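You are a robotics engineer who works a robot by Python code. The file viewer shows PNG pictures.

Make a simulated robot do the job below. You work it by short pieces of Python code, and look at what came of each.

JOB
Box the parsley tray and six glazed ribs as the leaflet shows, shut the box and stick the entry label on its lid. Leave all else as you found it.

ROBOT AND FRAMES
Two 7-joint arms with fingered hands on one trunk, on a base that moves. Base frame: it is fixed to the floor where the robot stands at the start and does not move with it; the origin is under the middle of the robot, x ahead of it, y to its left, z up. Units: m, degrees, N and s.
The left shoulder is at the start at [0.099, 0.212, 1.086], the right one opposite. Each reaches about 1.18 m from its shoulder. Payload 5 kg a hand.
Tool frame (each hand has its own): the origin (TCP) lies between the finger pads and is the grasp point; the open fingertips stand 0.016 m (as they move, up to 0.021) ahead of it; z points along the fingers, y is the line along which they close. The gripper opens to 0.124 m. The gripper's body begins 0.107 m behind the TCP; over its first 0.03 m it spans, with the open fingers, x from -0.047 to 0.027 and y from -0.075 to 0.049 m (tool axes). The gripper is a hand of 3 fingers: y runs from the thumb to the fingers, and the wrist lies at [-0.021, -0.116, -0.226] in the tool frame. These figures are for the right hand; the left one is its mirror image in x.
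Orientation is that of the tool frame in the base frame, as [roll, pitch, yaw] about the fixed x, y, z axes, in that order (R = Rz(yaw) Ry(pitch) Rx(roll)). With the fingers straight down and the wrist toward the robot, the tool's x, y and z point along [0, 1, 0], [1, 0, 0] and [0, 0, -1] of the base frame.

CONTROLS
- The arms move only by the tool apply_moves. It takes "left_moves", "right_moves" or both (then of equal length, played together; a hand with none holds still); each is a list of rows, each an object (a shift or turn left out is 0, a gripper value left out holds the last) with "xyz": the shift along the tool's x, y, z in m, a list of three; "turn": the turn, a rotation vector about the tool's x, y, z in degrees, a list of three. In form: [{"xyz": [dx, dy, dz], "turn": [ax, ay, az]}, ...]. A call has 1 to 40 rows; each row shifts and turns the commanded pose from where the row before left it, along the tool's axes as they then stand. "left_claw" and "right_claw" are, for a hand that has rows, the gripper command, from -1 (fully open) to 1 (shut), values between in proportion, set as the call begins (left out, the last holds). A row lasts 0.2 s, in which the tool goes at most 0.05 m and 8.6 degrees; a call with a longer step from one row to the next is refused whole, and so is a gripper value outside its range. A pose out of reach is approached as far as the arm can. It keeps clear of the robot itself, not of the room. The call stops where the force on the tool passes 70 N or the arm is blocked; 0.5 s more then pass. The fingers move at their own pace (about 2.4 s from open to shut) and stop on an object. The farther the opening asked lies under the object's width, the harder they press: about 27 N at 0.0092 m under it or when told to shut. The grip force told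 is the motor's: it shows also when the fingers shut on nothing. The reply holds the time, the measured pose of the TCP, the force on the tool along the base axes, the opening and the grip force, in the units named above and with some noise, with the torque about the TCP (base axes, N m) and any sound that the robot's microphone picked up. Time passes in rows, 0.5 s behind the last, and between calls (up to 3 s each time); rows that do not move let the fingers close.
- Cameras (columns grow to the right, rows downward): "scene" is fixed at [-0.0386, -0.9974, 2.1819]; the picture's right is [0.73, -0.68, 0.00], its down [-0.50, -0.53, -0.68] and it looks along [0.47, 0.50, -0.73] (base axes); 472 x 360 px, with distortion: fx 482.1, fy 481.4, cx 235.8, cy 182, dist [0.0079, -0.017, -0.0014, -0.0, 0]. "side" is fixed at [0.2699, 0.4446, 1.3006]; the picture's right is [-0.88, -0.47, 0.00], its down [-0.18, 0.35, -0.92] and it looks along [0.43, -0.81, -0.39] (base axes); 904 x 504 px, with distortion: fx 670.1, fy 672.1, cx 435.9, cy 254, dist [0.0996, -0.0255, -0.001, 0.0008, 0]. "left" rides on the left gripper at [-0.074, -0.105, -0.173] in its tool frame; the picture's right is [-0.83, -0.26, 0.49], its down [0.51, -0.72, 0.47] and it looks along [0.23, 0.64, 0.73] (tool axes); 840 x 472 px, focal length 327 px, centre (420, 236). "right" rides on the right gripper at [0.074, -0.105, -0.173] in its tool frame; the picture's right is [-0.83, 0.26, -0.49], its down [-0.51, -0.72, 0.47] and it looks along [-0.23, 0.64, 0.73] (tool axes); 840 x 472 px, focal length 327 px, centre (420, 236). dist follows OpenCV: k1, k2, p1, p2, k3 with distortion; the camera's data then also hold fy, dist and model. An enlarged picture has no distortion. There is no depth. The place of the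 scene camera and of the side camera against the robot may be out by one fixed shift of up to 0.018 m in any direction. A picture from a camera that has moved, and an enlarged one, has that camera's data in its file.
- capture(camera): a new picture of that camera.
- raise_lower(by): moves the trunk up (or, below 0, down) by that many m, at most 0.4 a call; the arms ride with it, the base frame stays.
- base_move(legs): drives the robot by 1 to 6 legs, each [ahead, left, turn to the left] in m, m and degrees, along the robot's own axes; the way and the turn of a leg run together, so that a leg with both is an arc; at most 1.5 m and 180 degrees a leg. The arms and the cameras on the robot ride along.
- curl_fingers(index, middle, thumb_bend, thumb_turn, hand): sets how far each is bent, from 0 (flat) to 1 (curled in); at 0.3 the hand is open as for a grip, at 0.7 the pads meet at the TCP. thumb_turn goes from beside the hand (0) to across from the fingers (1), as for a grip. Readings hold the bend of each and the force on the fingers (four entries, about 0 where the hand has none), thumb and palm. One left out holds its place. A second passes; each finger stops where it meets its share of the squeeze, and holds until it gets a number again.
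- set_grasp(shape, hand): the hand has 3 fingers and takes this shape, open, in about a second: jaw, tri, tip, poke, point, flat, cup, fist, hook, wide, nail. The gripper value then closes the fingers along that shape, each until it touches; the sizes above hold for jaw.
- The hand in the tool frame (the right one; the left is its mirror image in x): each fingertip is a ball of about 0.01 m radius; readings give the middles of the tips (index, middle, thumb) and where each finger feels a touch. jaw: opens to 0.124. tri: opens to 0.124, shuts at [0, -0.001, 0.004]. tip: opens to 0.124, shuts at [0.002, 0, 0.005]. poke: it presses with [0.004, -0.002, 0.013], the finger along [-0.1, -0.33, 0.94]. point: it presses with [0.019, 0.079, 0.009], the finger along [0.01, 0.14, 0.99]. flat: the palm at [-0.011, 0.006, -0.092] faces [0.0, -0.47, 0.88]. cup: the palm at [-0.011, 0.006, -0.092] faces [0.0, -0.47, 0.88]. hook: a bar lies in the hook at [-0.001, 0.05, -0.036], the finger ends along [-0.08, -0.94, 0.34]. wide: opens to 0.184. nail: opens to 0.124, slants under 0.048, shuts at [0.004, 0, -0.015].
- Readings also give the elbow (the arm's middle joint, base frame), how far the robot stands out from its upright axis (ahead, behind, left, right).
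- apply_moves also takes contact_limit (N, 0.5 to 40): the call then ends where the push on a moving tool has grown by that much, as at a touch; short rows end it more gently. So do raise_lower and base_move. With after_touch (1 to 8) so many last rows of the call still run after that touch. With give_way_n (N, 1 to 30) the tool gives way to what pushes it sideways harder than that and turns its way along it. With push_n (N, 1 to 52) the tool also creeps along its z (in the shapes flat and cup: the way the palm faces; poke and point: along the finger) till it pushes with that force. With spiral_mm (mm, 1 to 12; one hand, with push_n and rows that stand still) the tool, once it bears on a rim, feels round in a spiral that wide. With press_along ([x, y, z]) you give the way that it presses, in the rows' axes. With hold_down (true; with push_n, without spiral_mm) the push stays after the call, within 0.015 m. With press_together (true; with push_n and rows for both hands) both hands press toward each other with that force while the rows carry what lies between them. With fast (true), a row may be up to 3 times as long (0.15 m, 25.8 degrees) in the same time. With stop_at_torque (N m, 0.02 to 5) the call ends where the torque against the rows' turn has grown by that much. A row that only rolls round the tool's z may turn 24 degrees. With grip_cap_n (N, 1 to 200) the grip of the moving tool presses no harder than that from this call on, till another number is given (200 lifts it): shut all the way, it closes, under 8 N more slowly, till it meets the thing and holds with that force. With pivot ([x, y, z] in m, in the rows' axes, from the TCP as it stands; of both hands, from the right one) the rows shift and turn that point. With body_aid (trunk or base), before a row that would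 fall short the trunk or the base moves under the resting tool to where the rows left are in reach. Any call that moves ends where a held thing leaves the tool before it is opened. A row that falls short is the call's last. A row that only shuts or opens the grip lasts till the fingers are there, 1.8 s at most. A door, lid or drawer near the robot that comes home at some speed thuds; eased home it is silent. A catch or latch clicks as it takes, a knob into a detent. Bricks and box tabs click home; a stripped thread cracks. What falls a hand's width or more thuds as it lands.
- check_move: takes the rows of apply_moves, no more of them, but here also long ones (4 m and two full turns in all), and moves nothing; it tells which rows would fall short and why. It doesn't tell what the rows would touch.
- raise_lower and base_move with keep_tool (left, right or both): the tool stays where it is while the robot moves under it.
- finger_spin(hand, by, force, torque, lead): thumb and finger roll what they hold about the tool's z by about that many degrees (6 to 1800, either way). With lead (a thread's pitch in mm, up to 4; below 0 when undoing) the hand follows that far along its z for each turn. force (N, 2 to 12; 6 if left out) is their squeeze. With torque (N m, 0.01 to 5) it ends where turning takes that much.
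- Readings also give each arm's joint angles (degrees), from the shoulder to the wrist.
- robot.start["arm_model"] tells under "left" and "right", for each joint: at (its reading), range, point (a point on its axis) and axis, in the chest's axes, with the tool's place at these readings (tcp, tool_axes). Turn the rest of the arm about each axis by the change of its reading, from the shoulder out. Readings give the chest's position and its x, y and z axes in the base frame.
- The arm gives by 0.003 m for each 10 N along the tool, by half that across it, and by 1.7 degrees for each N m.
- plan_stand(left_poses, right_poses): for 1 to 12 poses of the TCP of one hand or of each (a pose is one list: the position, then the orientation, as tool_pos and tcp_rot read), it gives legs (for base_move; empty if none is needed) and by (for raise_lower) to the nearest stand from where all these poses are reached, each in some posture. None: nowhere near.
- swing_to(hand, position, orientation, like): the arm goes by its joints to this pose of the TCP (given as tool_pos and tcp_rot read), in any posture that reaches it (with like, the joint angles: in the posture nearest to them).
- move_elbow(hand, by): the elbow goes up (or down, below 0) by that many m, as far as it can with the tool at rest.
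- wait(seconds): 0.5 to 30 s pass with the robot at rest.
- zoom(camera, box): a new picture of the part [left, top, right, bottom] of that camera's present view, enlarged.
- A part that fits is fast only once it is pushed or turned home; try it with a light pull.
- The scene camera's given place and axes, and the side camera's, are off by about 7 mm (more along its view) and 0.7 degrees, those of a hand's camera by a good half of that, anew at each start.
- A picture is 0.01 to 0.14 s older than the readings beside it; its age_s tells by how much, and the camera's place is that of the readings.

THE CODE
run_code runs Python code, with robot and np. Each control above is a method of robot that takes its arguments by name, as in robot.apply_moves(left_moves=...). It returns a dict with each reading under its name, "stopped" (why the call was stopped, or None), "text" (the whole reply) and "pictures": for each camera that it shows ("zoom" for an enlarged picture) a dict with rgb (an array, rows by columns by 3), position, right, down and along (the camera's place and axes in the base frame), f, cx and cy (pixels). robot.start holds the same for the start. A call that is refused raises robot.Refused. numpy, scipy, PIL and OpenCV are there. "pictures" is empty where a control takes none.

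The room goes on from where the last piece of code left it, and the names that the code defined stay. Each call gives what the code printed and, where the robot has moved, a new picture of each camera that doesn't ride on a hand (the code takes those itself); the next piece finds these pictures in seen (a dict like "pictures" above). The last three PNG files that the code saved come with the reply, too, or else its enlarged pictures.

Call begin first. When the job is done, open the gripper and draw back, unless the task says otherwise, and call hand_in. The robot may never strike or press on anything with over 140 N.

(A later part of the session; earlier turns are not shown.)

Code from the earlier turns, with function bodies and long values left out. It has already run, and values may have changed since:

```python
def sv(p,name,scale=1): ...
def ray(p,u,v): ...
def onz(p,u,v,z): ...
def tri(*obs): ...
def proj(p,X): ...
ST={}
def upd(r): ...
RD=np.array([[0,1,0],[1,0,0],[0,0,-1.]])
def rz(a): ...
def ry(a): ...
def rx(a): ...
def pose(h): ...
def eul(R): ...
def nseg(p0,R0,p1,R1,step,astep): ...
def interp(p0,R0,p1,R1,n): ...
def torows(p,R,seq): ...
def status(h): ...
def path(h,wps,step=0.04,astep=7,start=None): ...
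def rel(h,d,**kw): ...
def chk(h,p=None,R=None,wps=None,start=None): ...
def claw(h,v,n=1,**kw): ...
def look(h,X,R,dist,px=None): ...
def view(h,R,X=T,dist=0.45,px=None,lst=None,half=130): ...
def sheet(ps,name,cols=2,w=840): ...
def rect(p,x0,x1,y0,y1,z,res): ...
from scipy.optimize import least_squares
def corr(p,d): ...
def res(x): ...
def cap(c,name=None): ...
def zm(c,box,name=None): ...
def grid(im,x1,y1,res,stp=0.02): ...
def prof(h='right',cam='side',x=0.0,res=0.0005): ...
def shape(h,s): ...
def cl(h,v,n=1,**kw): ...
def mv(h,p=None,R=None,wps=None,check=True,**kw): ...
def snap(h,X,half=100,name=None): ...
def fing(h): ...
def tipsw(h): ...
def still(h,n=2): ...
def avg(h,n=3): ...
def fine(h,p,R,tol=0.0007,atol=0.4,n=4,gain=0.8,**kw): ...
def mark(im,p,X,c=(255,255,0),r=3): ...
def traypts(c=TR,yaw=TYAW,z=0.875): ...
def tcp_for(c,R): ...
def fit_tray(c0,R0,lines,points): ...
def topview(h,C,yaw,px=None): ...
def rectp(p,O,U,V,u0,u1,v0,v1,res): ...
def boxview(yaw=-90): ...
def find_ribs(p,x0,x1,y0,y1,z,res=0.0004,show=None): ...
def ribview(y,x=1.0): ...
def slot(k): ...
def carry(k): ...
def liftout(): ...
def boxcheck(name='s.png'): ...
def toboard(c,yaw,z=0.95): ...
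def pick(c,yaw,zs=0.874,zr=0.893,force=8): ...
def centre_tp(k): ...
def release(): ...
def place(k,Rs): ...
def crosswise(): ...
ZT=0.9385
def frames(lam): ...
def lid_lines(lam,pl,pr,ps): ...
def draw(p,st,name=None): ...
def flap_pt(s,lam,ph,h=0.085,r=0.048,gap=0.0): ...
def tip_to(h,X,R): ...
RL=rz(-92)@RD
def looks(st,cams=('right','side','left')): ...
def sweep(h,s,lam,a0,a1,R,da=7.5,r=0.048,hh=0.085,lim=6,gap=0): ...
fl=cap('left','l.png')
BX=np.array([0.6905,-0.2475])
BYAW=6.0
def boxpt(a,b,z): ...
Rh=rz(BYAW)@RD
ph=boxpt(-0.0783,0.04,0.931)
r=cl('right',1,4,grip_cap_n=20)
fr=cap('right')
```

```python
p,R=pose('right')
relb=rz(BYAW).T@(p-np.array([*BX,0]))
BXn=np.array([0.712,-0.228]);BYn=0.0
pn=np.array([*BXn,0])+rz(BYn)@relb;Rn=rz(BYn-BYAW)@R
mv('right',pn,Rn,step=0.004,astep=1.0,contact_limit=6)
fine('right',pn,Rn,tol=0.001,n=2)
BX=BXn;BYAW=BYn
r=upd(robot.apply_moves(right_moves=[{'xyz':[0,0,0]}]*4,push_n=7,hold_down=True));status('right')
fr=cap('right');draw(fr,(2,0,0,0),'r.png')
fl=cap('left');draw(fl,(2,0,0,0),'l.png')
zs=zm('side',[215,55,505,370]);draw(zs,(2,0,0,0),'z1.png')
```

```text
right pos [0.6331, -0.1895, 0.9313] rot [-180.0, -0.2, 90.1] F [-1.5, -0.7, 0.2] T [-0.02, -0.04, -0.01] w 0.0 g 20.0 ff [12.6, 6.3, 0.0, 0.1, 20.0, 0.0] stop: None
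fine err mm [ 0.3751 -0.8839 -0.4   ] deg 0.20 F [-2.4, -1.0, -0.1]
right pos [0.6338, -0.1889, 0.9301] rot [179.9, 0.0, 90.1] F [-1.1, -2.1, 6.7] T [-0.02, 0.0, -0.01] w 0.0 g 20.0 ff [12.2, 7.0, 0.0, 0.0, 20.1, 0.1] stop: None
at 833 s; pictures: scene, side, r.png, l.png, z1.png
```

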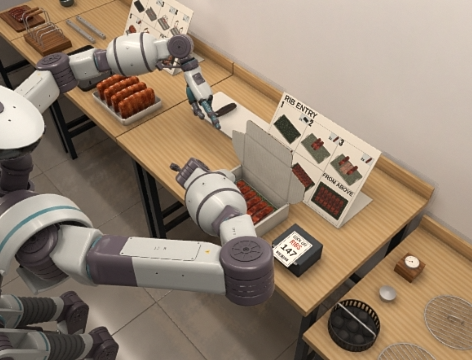

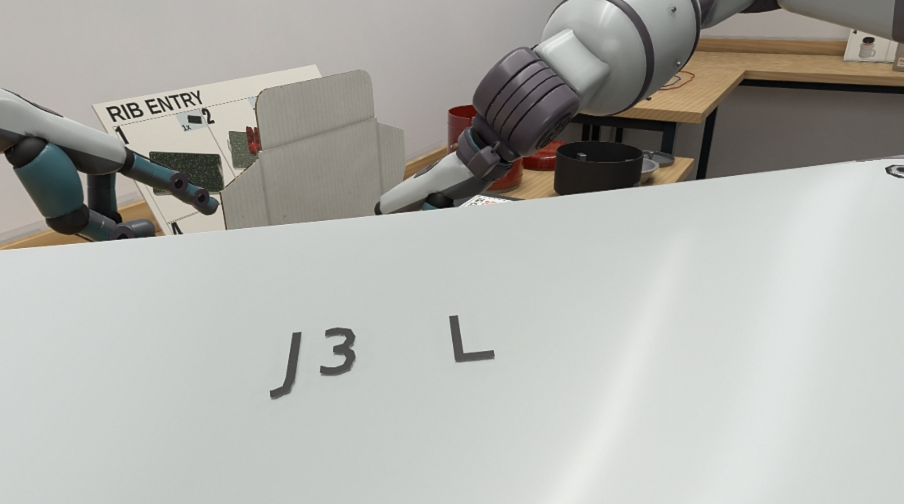

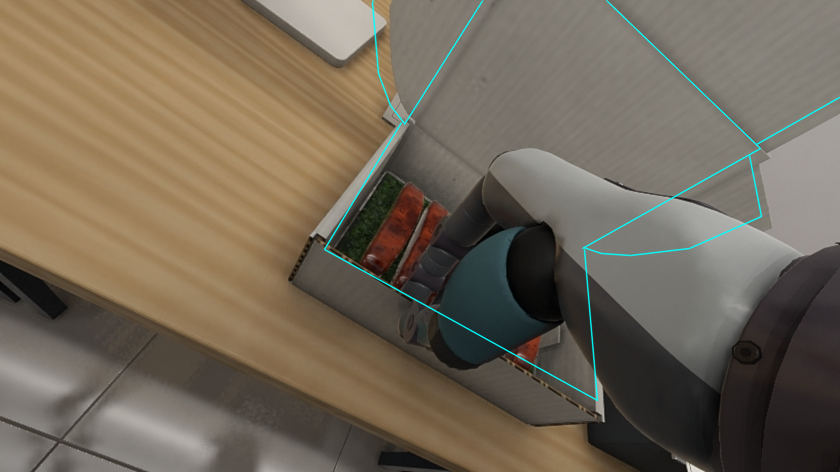

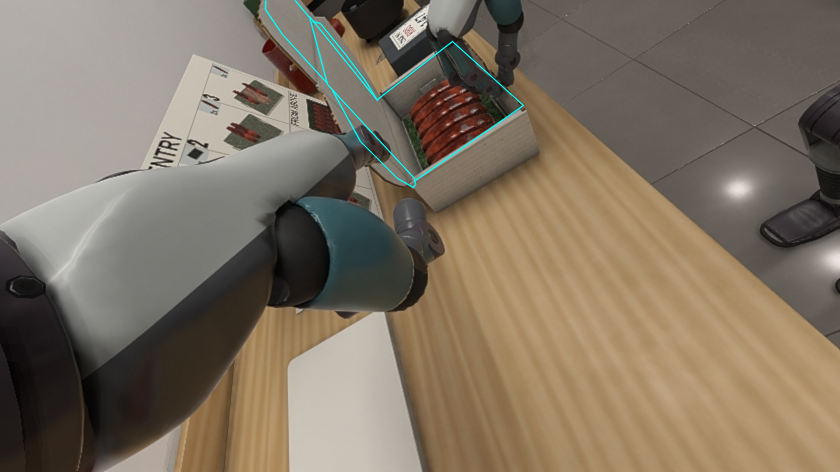

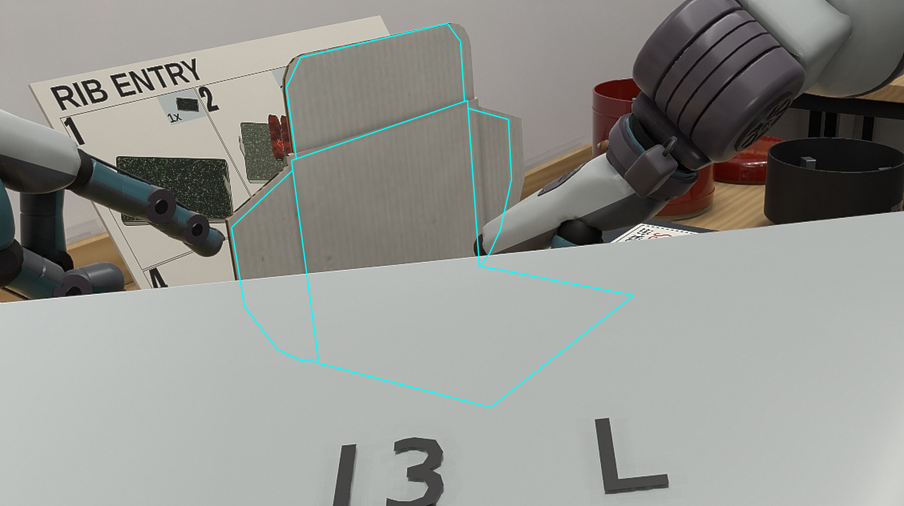

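```python
KP={'hl':(0,0),'tl':(0,1),'tr':(0,2),'hr':(0,3),'L3':(1,3),'L4':(1,4),'R3':(2,3),'R4':(2,4),'Tl':(3,2),'Tr':(3,3),'bl':(4,0),'fl':(4,1),'fr':(4,2),'br':(4,3)}
def fit_state(obs,st,free=(0,1,2,3,4,5,6)):
    global BX,BYAW
    x0=np.array([BX[0],BX[1],BYAW,*st],float);free=list(free)
    def rs(y):
        global BX,BYAW
        x=x0.copy();x[free]=y;BX=x[:2];BYAW=x[2];L=lid_lines(*x[3:]);o=[]
        for P_,k,uv in obs:
            X=L[KP[k][0]][KP[k][1]];o+=list((proj(P_,X)[0]-uv)/P_['f']*np.linalg.norm(X-P_['position'])*1000)
        return np.array(o+list((y-x0[free])*1e-2))
    s=least_squares(rs,x0[free],x_scale=np.array([.001,.001,.3,.5,1,1,1])[free]);r=rs(s.x);x=x0.copy();x[free]=s.x
    print('box',BX,'yaw %.1f'%BYAW,'lid,L,R,tuck',np.round(x[3:],1),'res mm',np.round(r[:2*len(obs)],1));return tuple(x[3:])
st=fit_state([(fr,'fl',(326,243)),(fr,'bl',(410,123)),(fr,'fr',(596,412)),(zs,'tl',(291,156)),(zs,'tr',(476,99)),(zs,'L4',(227,219)),(zs,'R4',(522,118))],(2,0,0,0),free=(0,1,2,3,4))
X=flap_pt(1,st[0],0,gap=0.012)
mv('left',wps=[(tip_to('left',X+[0.003,0.05,0.01],RL),RL),(tip_to('left',X,RL),RL)],step=0.015,contact_limit=3)
for a0,a1 in[(0,22.5),(22.5,45)]:
    r=sweep('left',1,st[0],a0,a1,RL);print(r.get('left_mean force'),r.get('left_touch'),ST['right_force'],ST['right_torque'])
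fr=cap('right');draw(fr,(st[0],45,0,0),'r.png')
fl=cap('left');draw(fl,(st[0],45,0,0),'l.png')
zs=zm('side',[215,55,505,370]);draw(zs,(st[0],45,0,0),'z1.png')
```

```text
box [ 0.7098 -0.2314] yaw -3.5 lid,L,R,tuck [ 3.6 -0.8  0.   0. ] res mm [ 0.1 -0.8 -0.2  1.4  0.8 -0.1 -0.7  0.1  1.2 -0.2 -0.2  1.6 -0.7  0.8]
left pos [0.8483, 0.0383, 0.9886] rot [180.0, 0.0, -2.0] F [-0.8, 0.8, 0.5] T [0.01, 0.0, -0.03] w 0.0665 g 0.0 ff [0.0, 0.1, 0.0, 0.1, 0.0, 0.1] stop: None
left pos [0.8154, 0.044, 0.995] rot [179.9, -0.1, -1.8] F [1.4, -0.2, -0.7] T [0.05, 0.04, 0.13] w 0.0682 g 0.8 ff [1.3, 0.1, 0.0, 0.1, 0.0, 0.0] stop: None
[1.48, 0.87, -0.36] [[-0.0245, 0.1209, -0.0295], None, None] [0.3, -1.0, 6.2] [-0.02, -0.02, -0.01]
left pos [0.799, 0.0401, 0.9937] rot [179.8, 0.0, -1.9] F [1.5, 1.5, -0.7] T [-0.03, 0.08, 0.26] w 0.0693 g 1.5 ff [2.4, 0.0, 0.0, 0.0, 0.0, 0.0] stop: None
[2.14, 1.42, -0.33] [[-0.0235, 0.1258, -0.0309], None, None] [-0.3, -2.0, 5.8] [-0.04, -0.02, -0.06]
at 842 s; pictures: scene, side, r.png, l.png, z1.png
```

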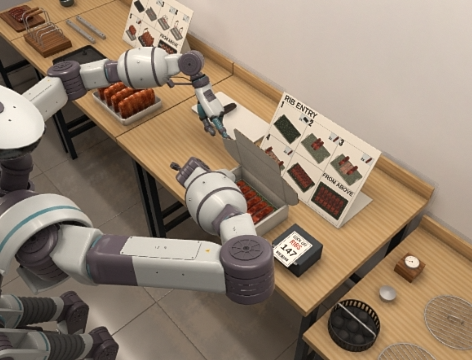

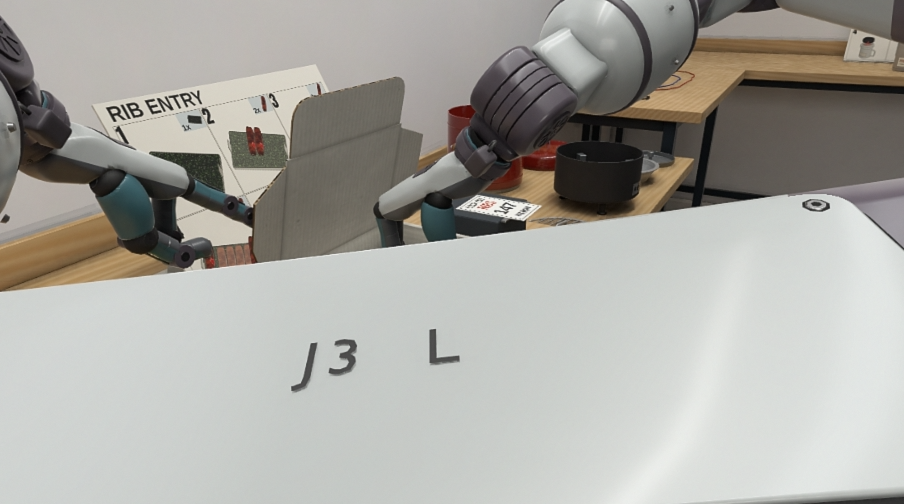

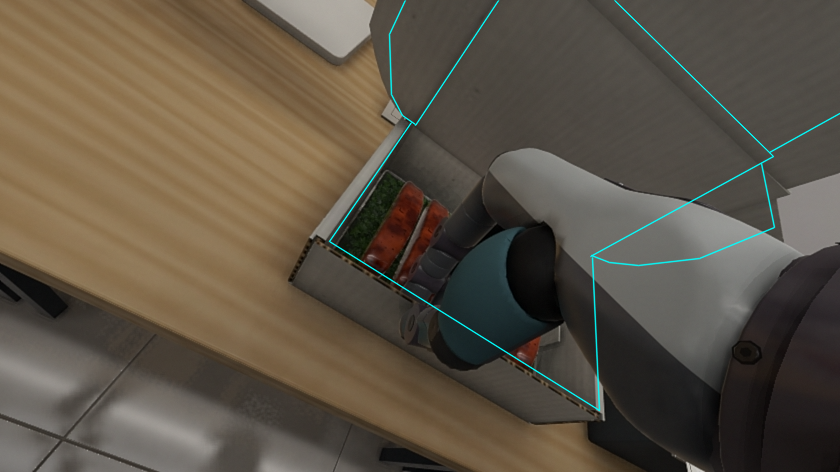

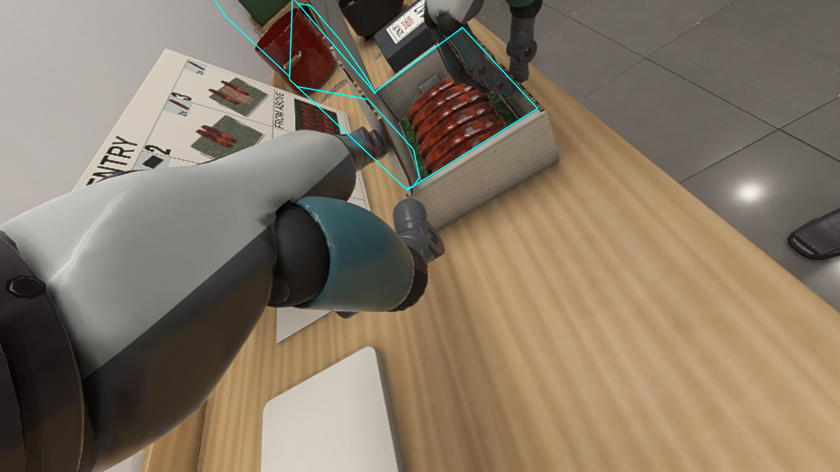

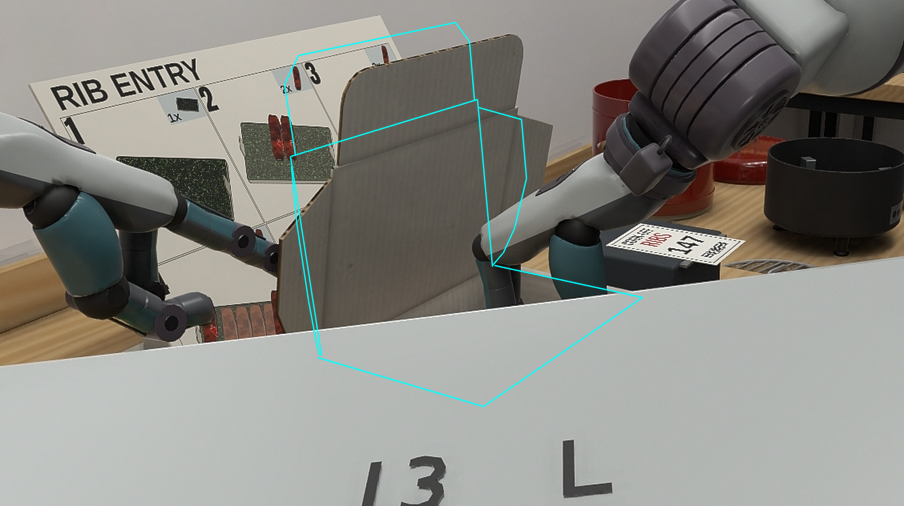

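```python
st=fit_state([(zs,'tl',(336,166)),(zs,'tr',(517,108)),(zs,'L4',(279,240)),(zs,'R4',(553,126)),(zs,'Tl',(362,68)),(zs,'Tr',(509,34))],st,free=(3,4,6))
X=flap_pt(1,4,0,gap=0.012)
mv('left',tip_to('left',X+[0,0.01,0],RL),RL,step=0.008,hold=3)
zs=zm('side',[215,55,505,370]);draw(zs,(3.6,0,0,0),'z1.png')
```

```text
box [ 0.7098 -0.2314] yaw -3.5 lid,L,R,tuck [-12.3  11.1   0.   -3.5] res mm [-0.7  1.9  0.6 -0.2  0.1 -0.2 -0.7 -0.  -1.3 -0.   1.6 -1.2]
left pos [0.8464, 0.0521, 0.9885] rot [179.9, -0.1, -2.1] F [-0.6, -0.9, -0.4] T [-0.04, -0.01, 0.06] w 0.0667 g 0.0 ff [0.0, 0.0, 0.1, 0.0, 0.0, 0.0] stop: None
at 845 s; pictures: scene, side, z1.png
```

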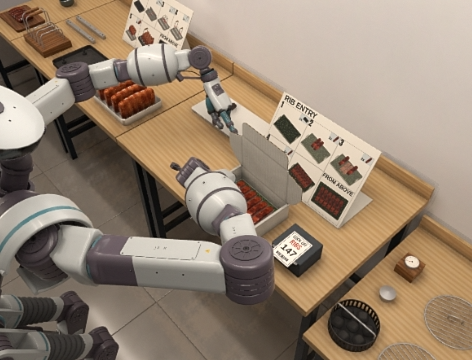

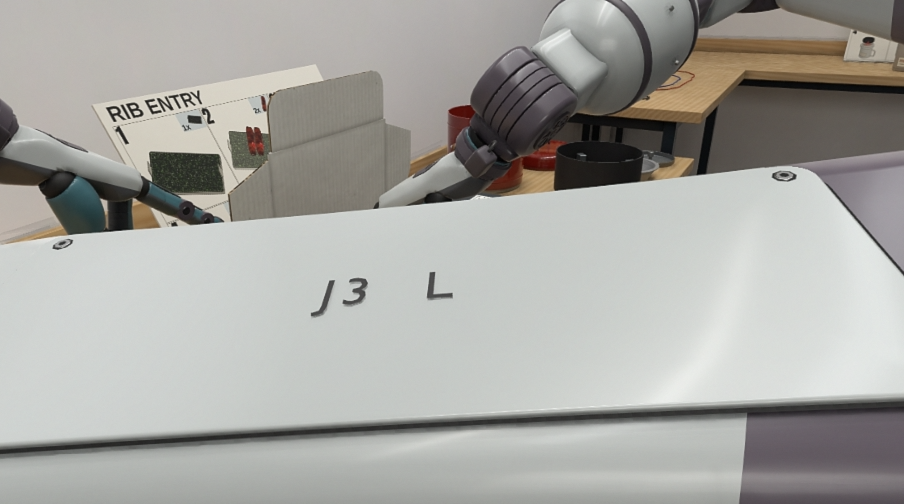

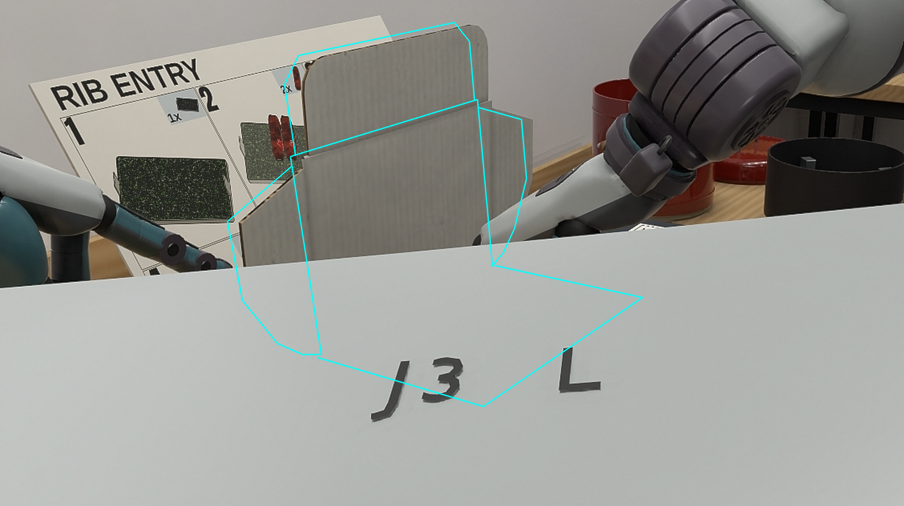

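```python
r=upd(robot.apply_moves(right_moves=[{'xyz':[0,0,0]}]*4,push_n=14,hold_down=True));status('right')
X=flap_pt(1,0,0,0.048,0.043,gap=0.012)
mv('left',wps=[(tip_to('left',X+[0.003,0.01,0.0],RL),RL),(tip_to('left',X,RL),RL)],step=0.01,contact_limit=3)
for a0,a1 in[(0,22.5),(22.5,37.5),(37.5,52.5),(52.5,67.5)]:
    r=sweep('left',1,-2,a0,a1,RL,r=0.043,hh=0.048,lim=8);print(a1,r.get('left_mean force'),r.get('left_touch'),ST['right_force'],ST['right_torque'])
fr=cap('right');draw(fr,(-2,67,0,0),'r.png')
fl=cap('left');draw(fl,(-2,67,0,0),'l.png')
zs=zm('side',[215,55,505,370]);draw(zs,(-2,67,0,0),'z1.png')
```

```text
right pos [0.6344, -0.1876, 0.93] rot [-180.0, -0.1, 89.6] F [-1.1, -2.1, 12.9] T [0.01, -0.03, -0.02] w 0.0 g 20.4 ff [14.0, 6.9, 0.0, 0.0, 21.4, 0.0] stop: None
left pos [0.8413, 0.0388, 0.9547] rot [-179.8, 0.1, -2.1] F [-0.8, 0.8, -0.9] T [-0.04, 0.07, 0.0] w 0.0664 g 0.1 ff [0.0, 0.0, 0.0, 0.1, 0.0, 0.1] stop: None
left pos [0.8088, 0.0398, 0.9587] rot [-179.7, 0.2, -1.7] F [2.4, 0.6, -0.4] T [0.03, 0.06, 0.28] w 0.0668 g 0.7 ff [2.6, 0.1, 0.0, 0.0, 0.0, 0.1] stop: None
22.5 [2.58, 0.74, -0.03] [[-0.0214, 0.1268, -0.029], None, None] [-1.3, -1.7, 13.7] [-0.02, -0.02, -0.05]
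left pos [0.7981, 0.0389, 0.9546] rot [179.5, 0.3, -1.3] F [2.5, 0.8, 0.2] T [0.03, 0.11, 0.4] w 0.0675 g 2.5 ff [3.4, 0.0, 0.0, 0.0, 0.1, 0.1] stop: None
37.5 [3.68, 1.04, -0.58] [[-0.0207, 0.1297, -0.0296], None, None] [-2.1, -2.0, 13.9] [-0.02, -0.02, -0.03]
left pos [0.7873, 0.0334, 0.9531] rot [-179.9, 0.0, -2.3] F [3.5, 1.5, -0.4] T [0.0, 0.13, 0.41] w 0.067 g 1.9 ff [3.4, 0.0, 0.0, 0.1, 0.1, 0.0] stop: None
52.5 [3.24, 1.49, 0.0] [[-0.0216, 0.1298, -0.0296], None, None] [-2.3, -2.3, 13.5] [0.01, 0.03, -0.04]
left pos [0.779, 0.0249, 0.9562] rot [-179.8, 0.0, -2.4] F [2.1, 2.5, -0.6] T [-0.03, 0.07, 0.26] w 0.0661 g 1.2 ff [2.8, 0.0, 0.1, 0.1, 0.1, 0.0] stop: None
67.5 [2.47, 1.89, -0.36] [[-0.021, 0.1285, -0.0281], None, None] [-1.6, -2.7, 13.7] [-0.02, 0.02, -0.03]
at 855 s; pictures: scene, side, r.png, l.png, z1.png
```

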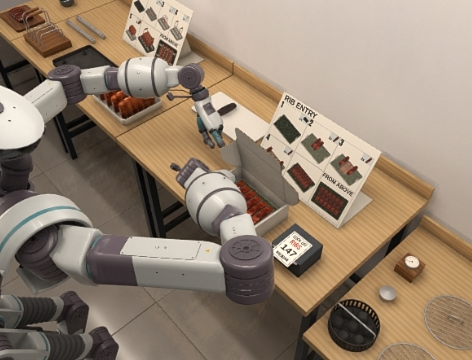

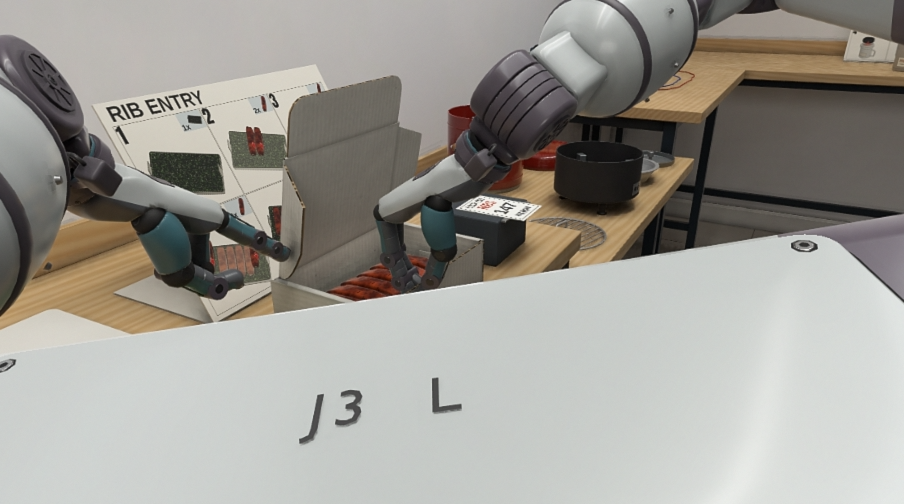

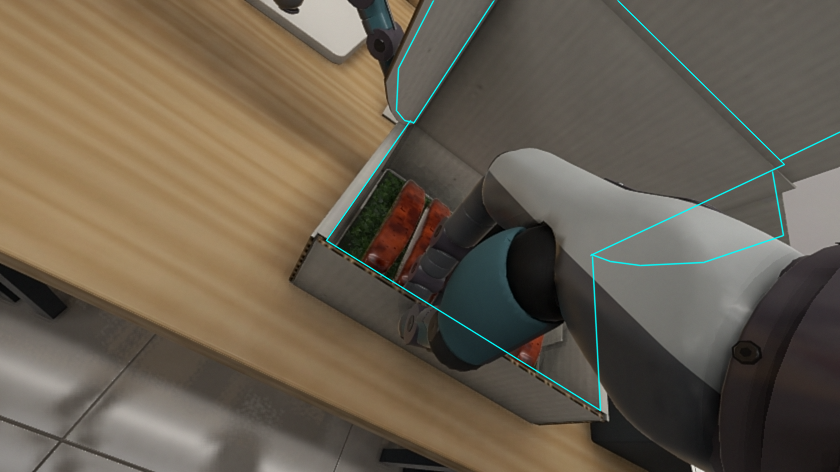

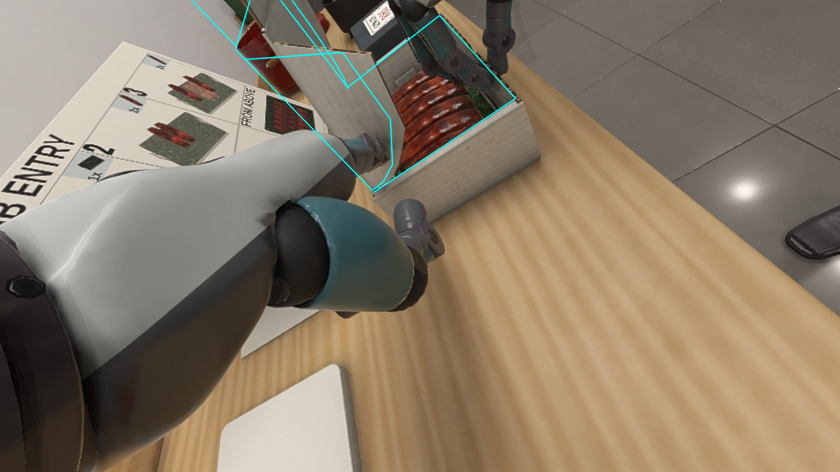

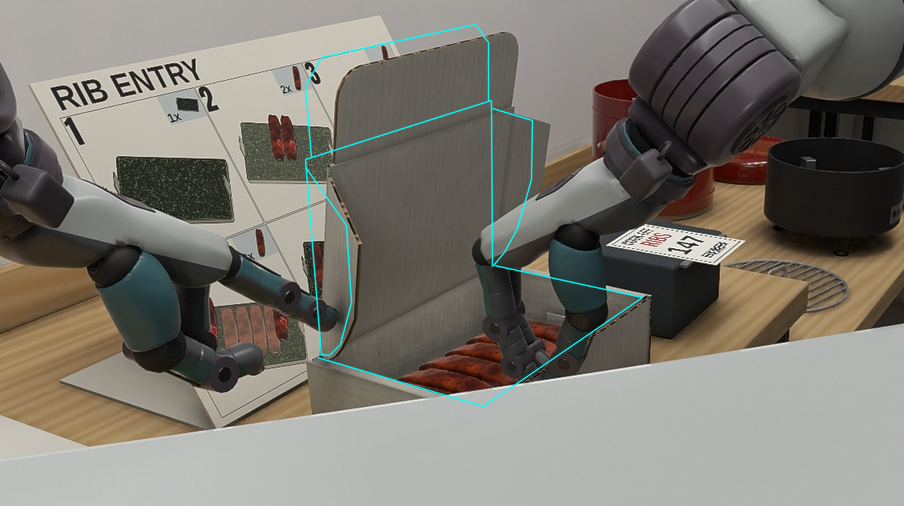

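```python
def sweep2(h,s,R,spec,lim=8):
    return mv(h,wps=[(tip_to(h,flap_pt(s,lam,a,hh,r_,gp),R),R) for lam,a,hh,r_,gp in spec],step=0.006,contact_limit=lim,hold=3)
r=sweep2('left',1,RL,[(-4,75,0.052,0.043,0),(-5,85,0.06,0.044,0),(-5,95,0.066,0.046,0)]);print(r.get('left_mean force'),r.get('left_touch'))
r=sweep2('left',1,RL,[(-4,105,0.07,0.047,0),(-3,115,0.07,0.047,0),(-2,125,0.07,0.047,0),(-2,132,0.07,0.047,0)]);print(r.get('left_mean force'),r.get('left_touch'))
zs=zm('side',[215,55,505,370]);draw(zs,(-2,130,0,0),'z1.png')
fr=cap('right');draw(fr,(-2,130,0,0),'r.png')
rel('left',[0,0.07,0.0],step=0.008,hold=3)
zs=zm('side',[215,55,505,370]);draw(zs,(-2,90,0,0),'z2.png')
```

```text
left pos [0.7573, 0.0059, 0.9741] rot [179.7, -0.4, -2.3] F [-0.2, 1.4, -0.4] T [-0.06, 0.05, 0.07] w 0.0641 g 1.5 ff [1.8, 0.1, 0.0, 0.0, 0.1, 0.0] stop: None
[0.29, 1.87, 0.04] [[-0.0117, 0.1271, -0.026], None, None]
left pos [0.7666, -0.029, 0.9818] rot [-179.8, 0.3, -2.2] F [-0.2, 1.7, -0.2] T [-0.07, -0.02, -0.08] w 0.0596 g 0.9 ff [1.6, 0.0, 0.0, 0.0, 0.0, 0.0] stop: None
[-0.87, 1.99, 0.56] [[-0.0109, 0.1223, -0.0194], None, None]
left pos [0.7685, 0.0435, 0.9813] rot [-179.8, 0.0, -2.0] F [-0.2, 0.0, -0.3] T [0.0, -0.04, 0.01] w 0.0643 g 0.0 ff [0.1, 0.0, 0.0, 0.0, 0.0, 0.1] stop: None
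at 862 s; pictures: scene, side, z1.png, r.png, z2.png
```

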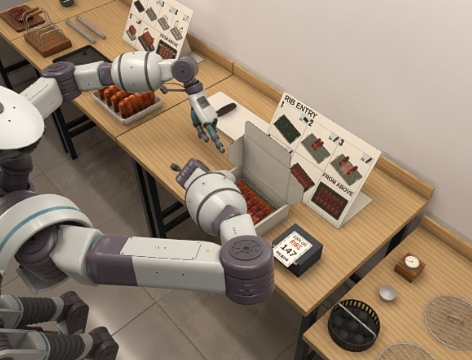

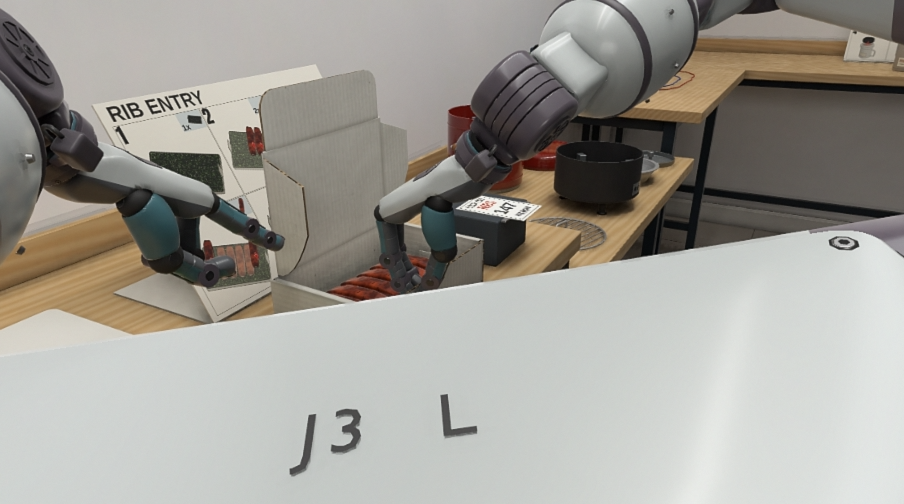

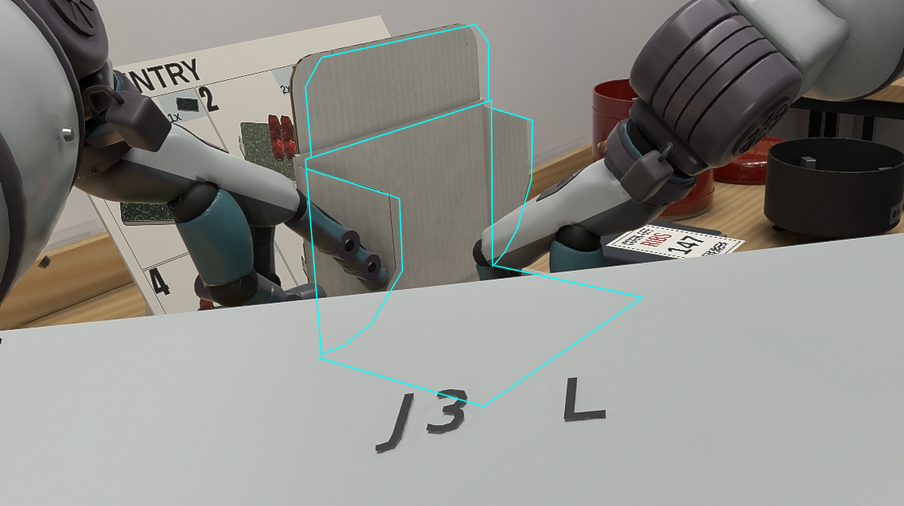

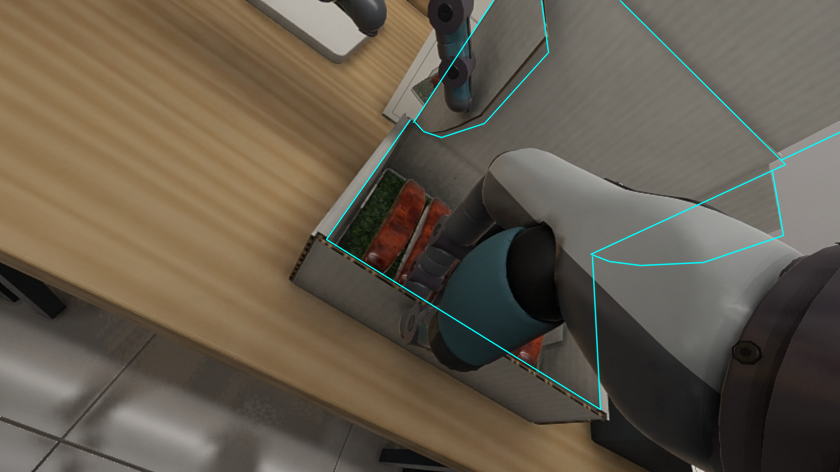

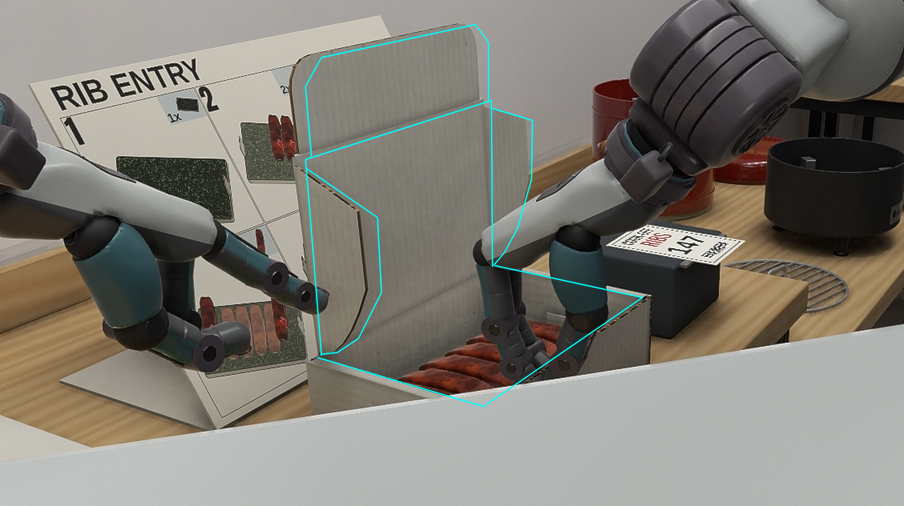

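```python
fl=cap('left');
st=fit_state([(zs,'tl',(298,156)),(zs,'tr',(483,100)),(zs,'L4',(360,210)),(zs,'L3',(367,289)),(zs,'R4',(527,120))],(1,80,0,0),free=(3,4))
upd(robot.wait(seconds=15))
zs=zm('side',[215,55,505,370]);draw(zs,st,'z2.png')
fr=cap('right');draw(fr,st,'r.png');draw(fl,st,'l.png')
```

```text
box [ 0.7098 -0.2314] yaw -3.5 lid,L,R,tuck [ 1.3 82.9  0.   0. ] res mm [-1.3  0.7  0.1 -0.7  0.2  2.1  0.8  0.7 -1.3 -0.7]
at 877 s; pictures: scene, side, z2.png, r.png, l.png
```

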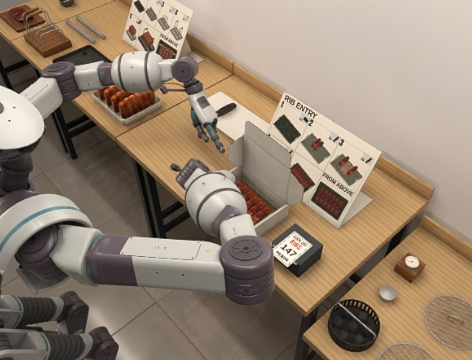

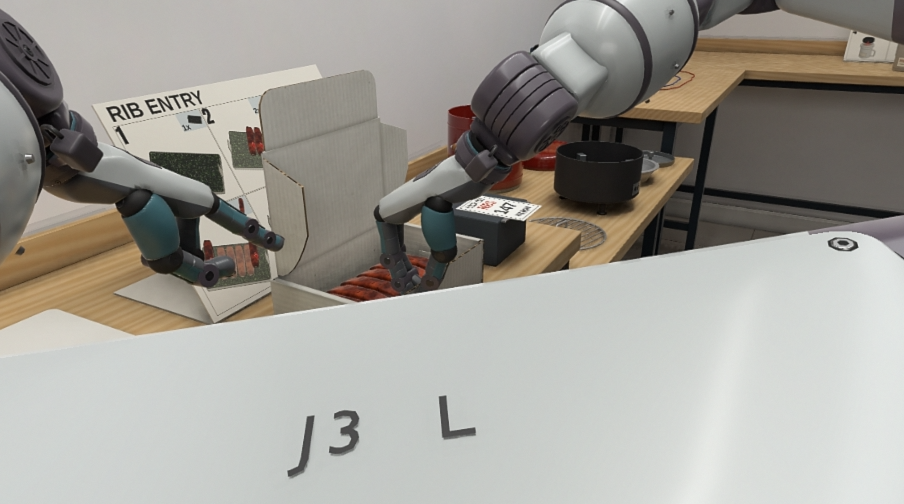

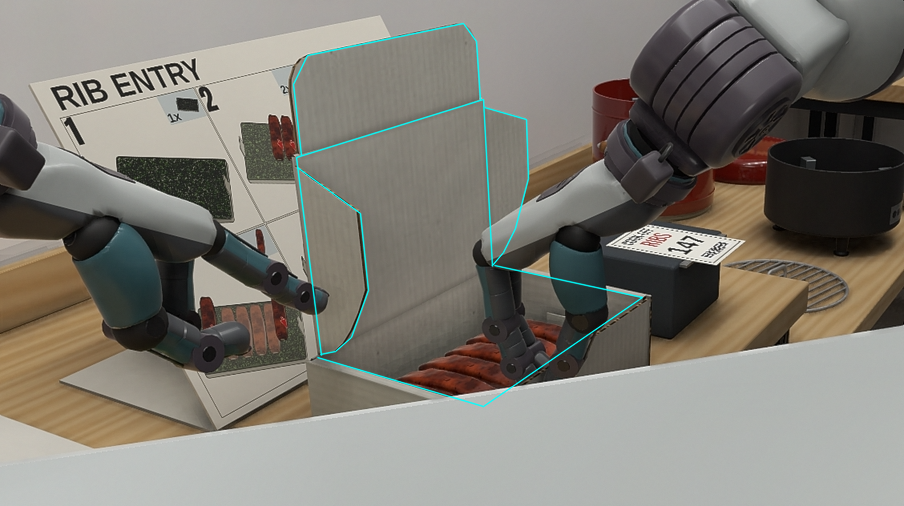

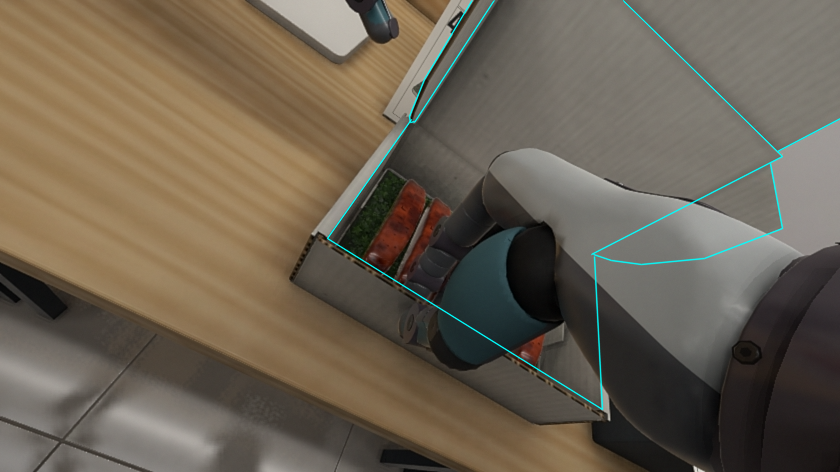

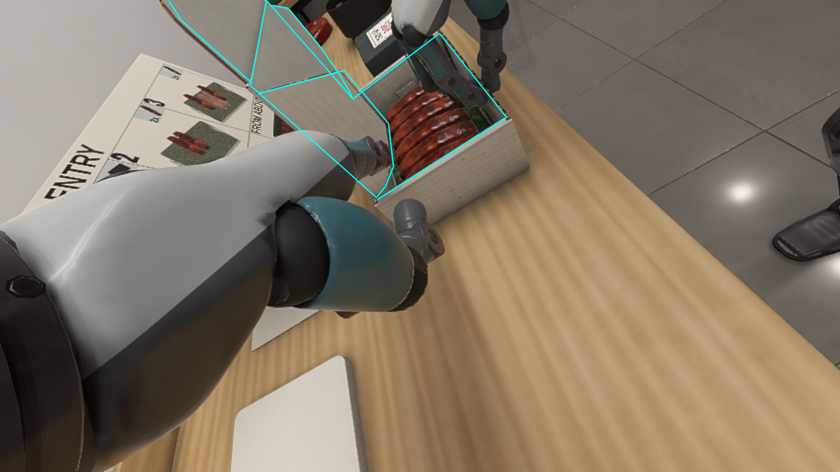

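```python
def overfold(h,s,R,amax,a0=95):
    spec=[(-2,a0,0.07,0.047,0.008)]+[(-2,a,0.07,0.047,0) for a in np.linspace(a0+10,amax,4)]
    r=sweep2(h,s,R,spec);print(r.get(h+'_mean force'),r.get(h+'_touch'))
    rel(h,[0,0.075*s,0.0],step=0.008,hold=3,quiet=True)
overfold('left',1,RL,138)
zs=zm('side',[245,135,345,290]);draw(zs,(1.3,90,0,0),'z2.png')
fr=zm('right',[380,0,520,140]);draw(fr,(1.3,90,0,0),'r.png')
```

```text
left pos [0.7677, -0.0327, 0.98] rot [179.9, 0.0, -2.3] F [-1.0, 1.5, 1.1] T [-0.04, 0.02, -0.07] w 0.0612 g 0.8 ff [1.3, 0.0, 0.0, 0.0, 0.0, 0.0] stop: None
[-0.61, 1.56, 0.42] [[-0.0096, 0.1242, -0.0213], None, None]
at 885 s; pictures: scene, side, z2.png, r.png
```

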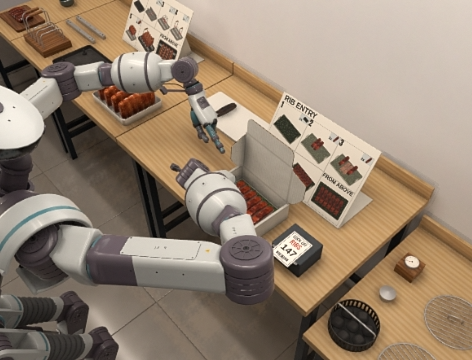

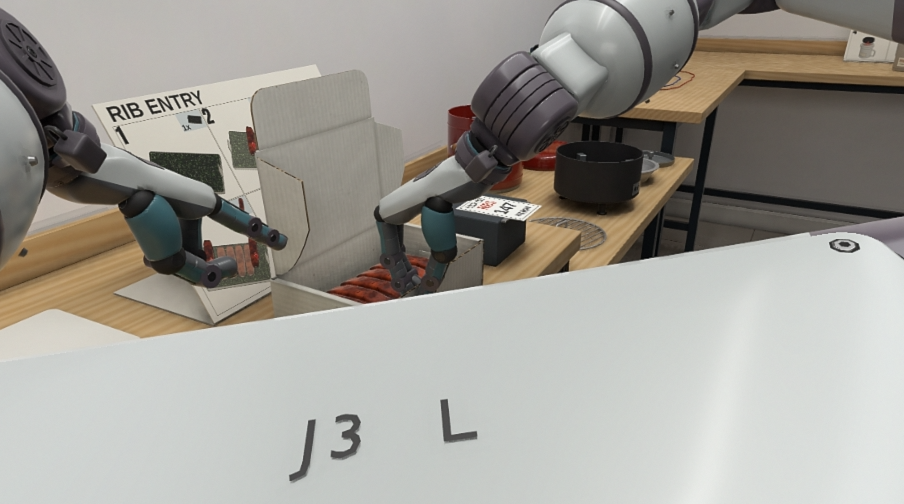

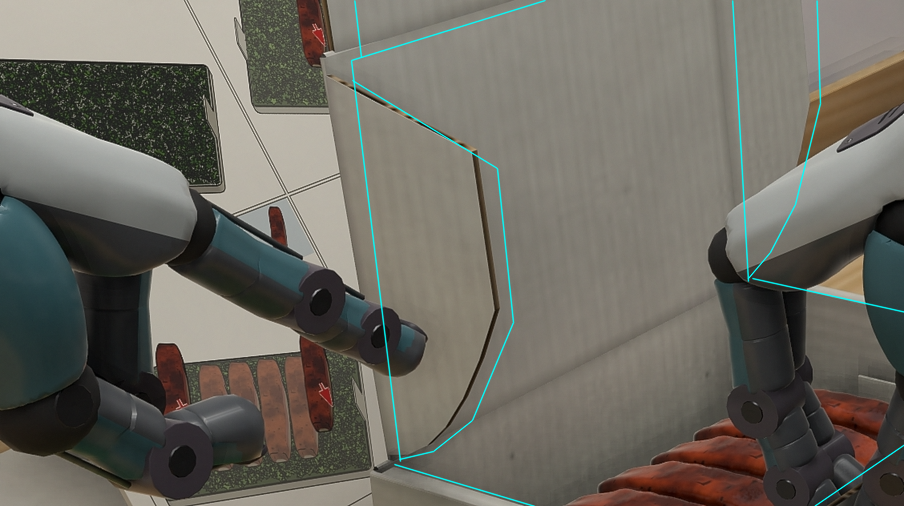

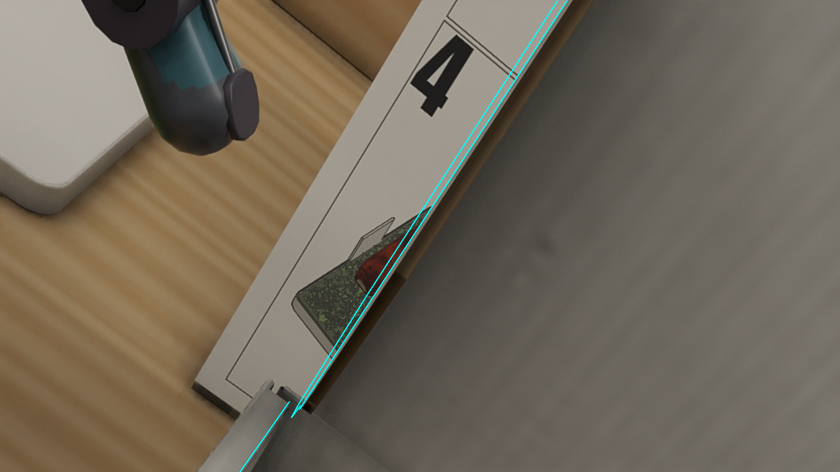

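```python
pv,Rv=topview('left',[0.74,-0.12,1.40],-90,px=(600,240));print(pv)
mv('left',wps=[([0.78,0.05,1.23],RL),(pv,Rv)],hold=2)
f=snap('left',[0.73,-0.14,0.98],80,'l.png')
sv(np.hstack([grid(rect(f,0.62,0.84,-0.18,-0.08,z,0.00025)[0],0.84,-0.08,0.00025) for z in (ZT,1.01,1.068,1.09)]),'s.png')
```

```text
[ 0.8507 -0.1439  1.2167]
left pos [0.8548, -0.144, 1.2174] rot [-154.5, -11.1, -2.4] F [-0.6, 0.0, 0.2] T [-0.01, -0.02, -0.01] w 0.0643 g 0.2 ff [0.0, 0.0, 0.0, 0.1, 0.0, 0.1] stop: None
at 889 s; pictures: scene, side, l.png, s.png
```

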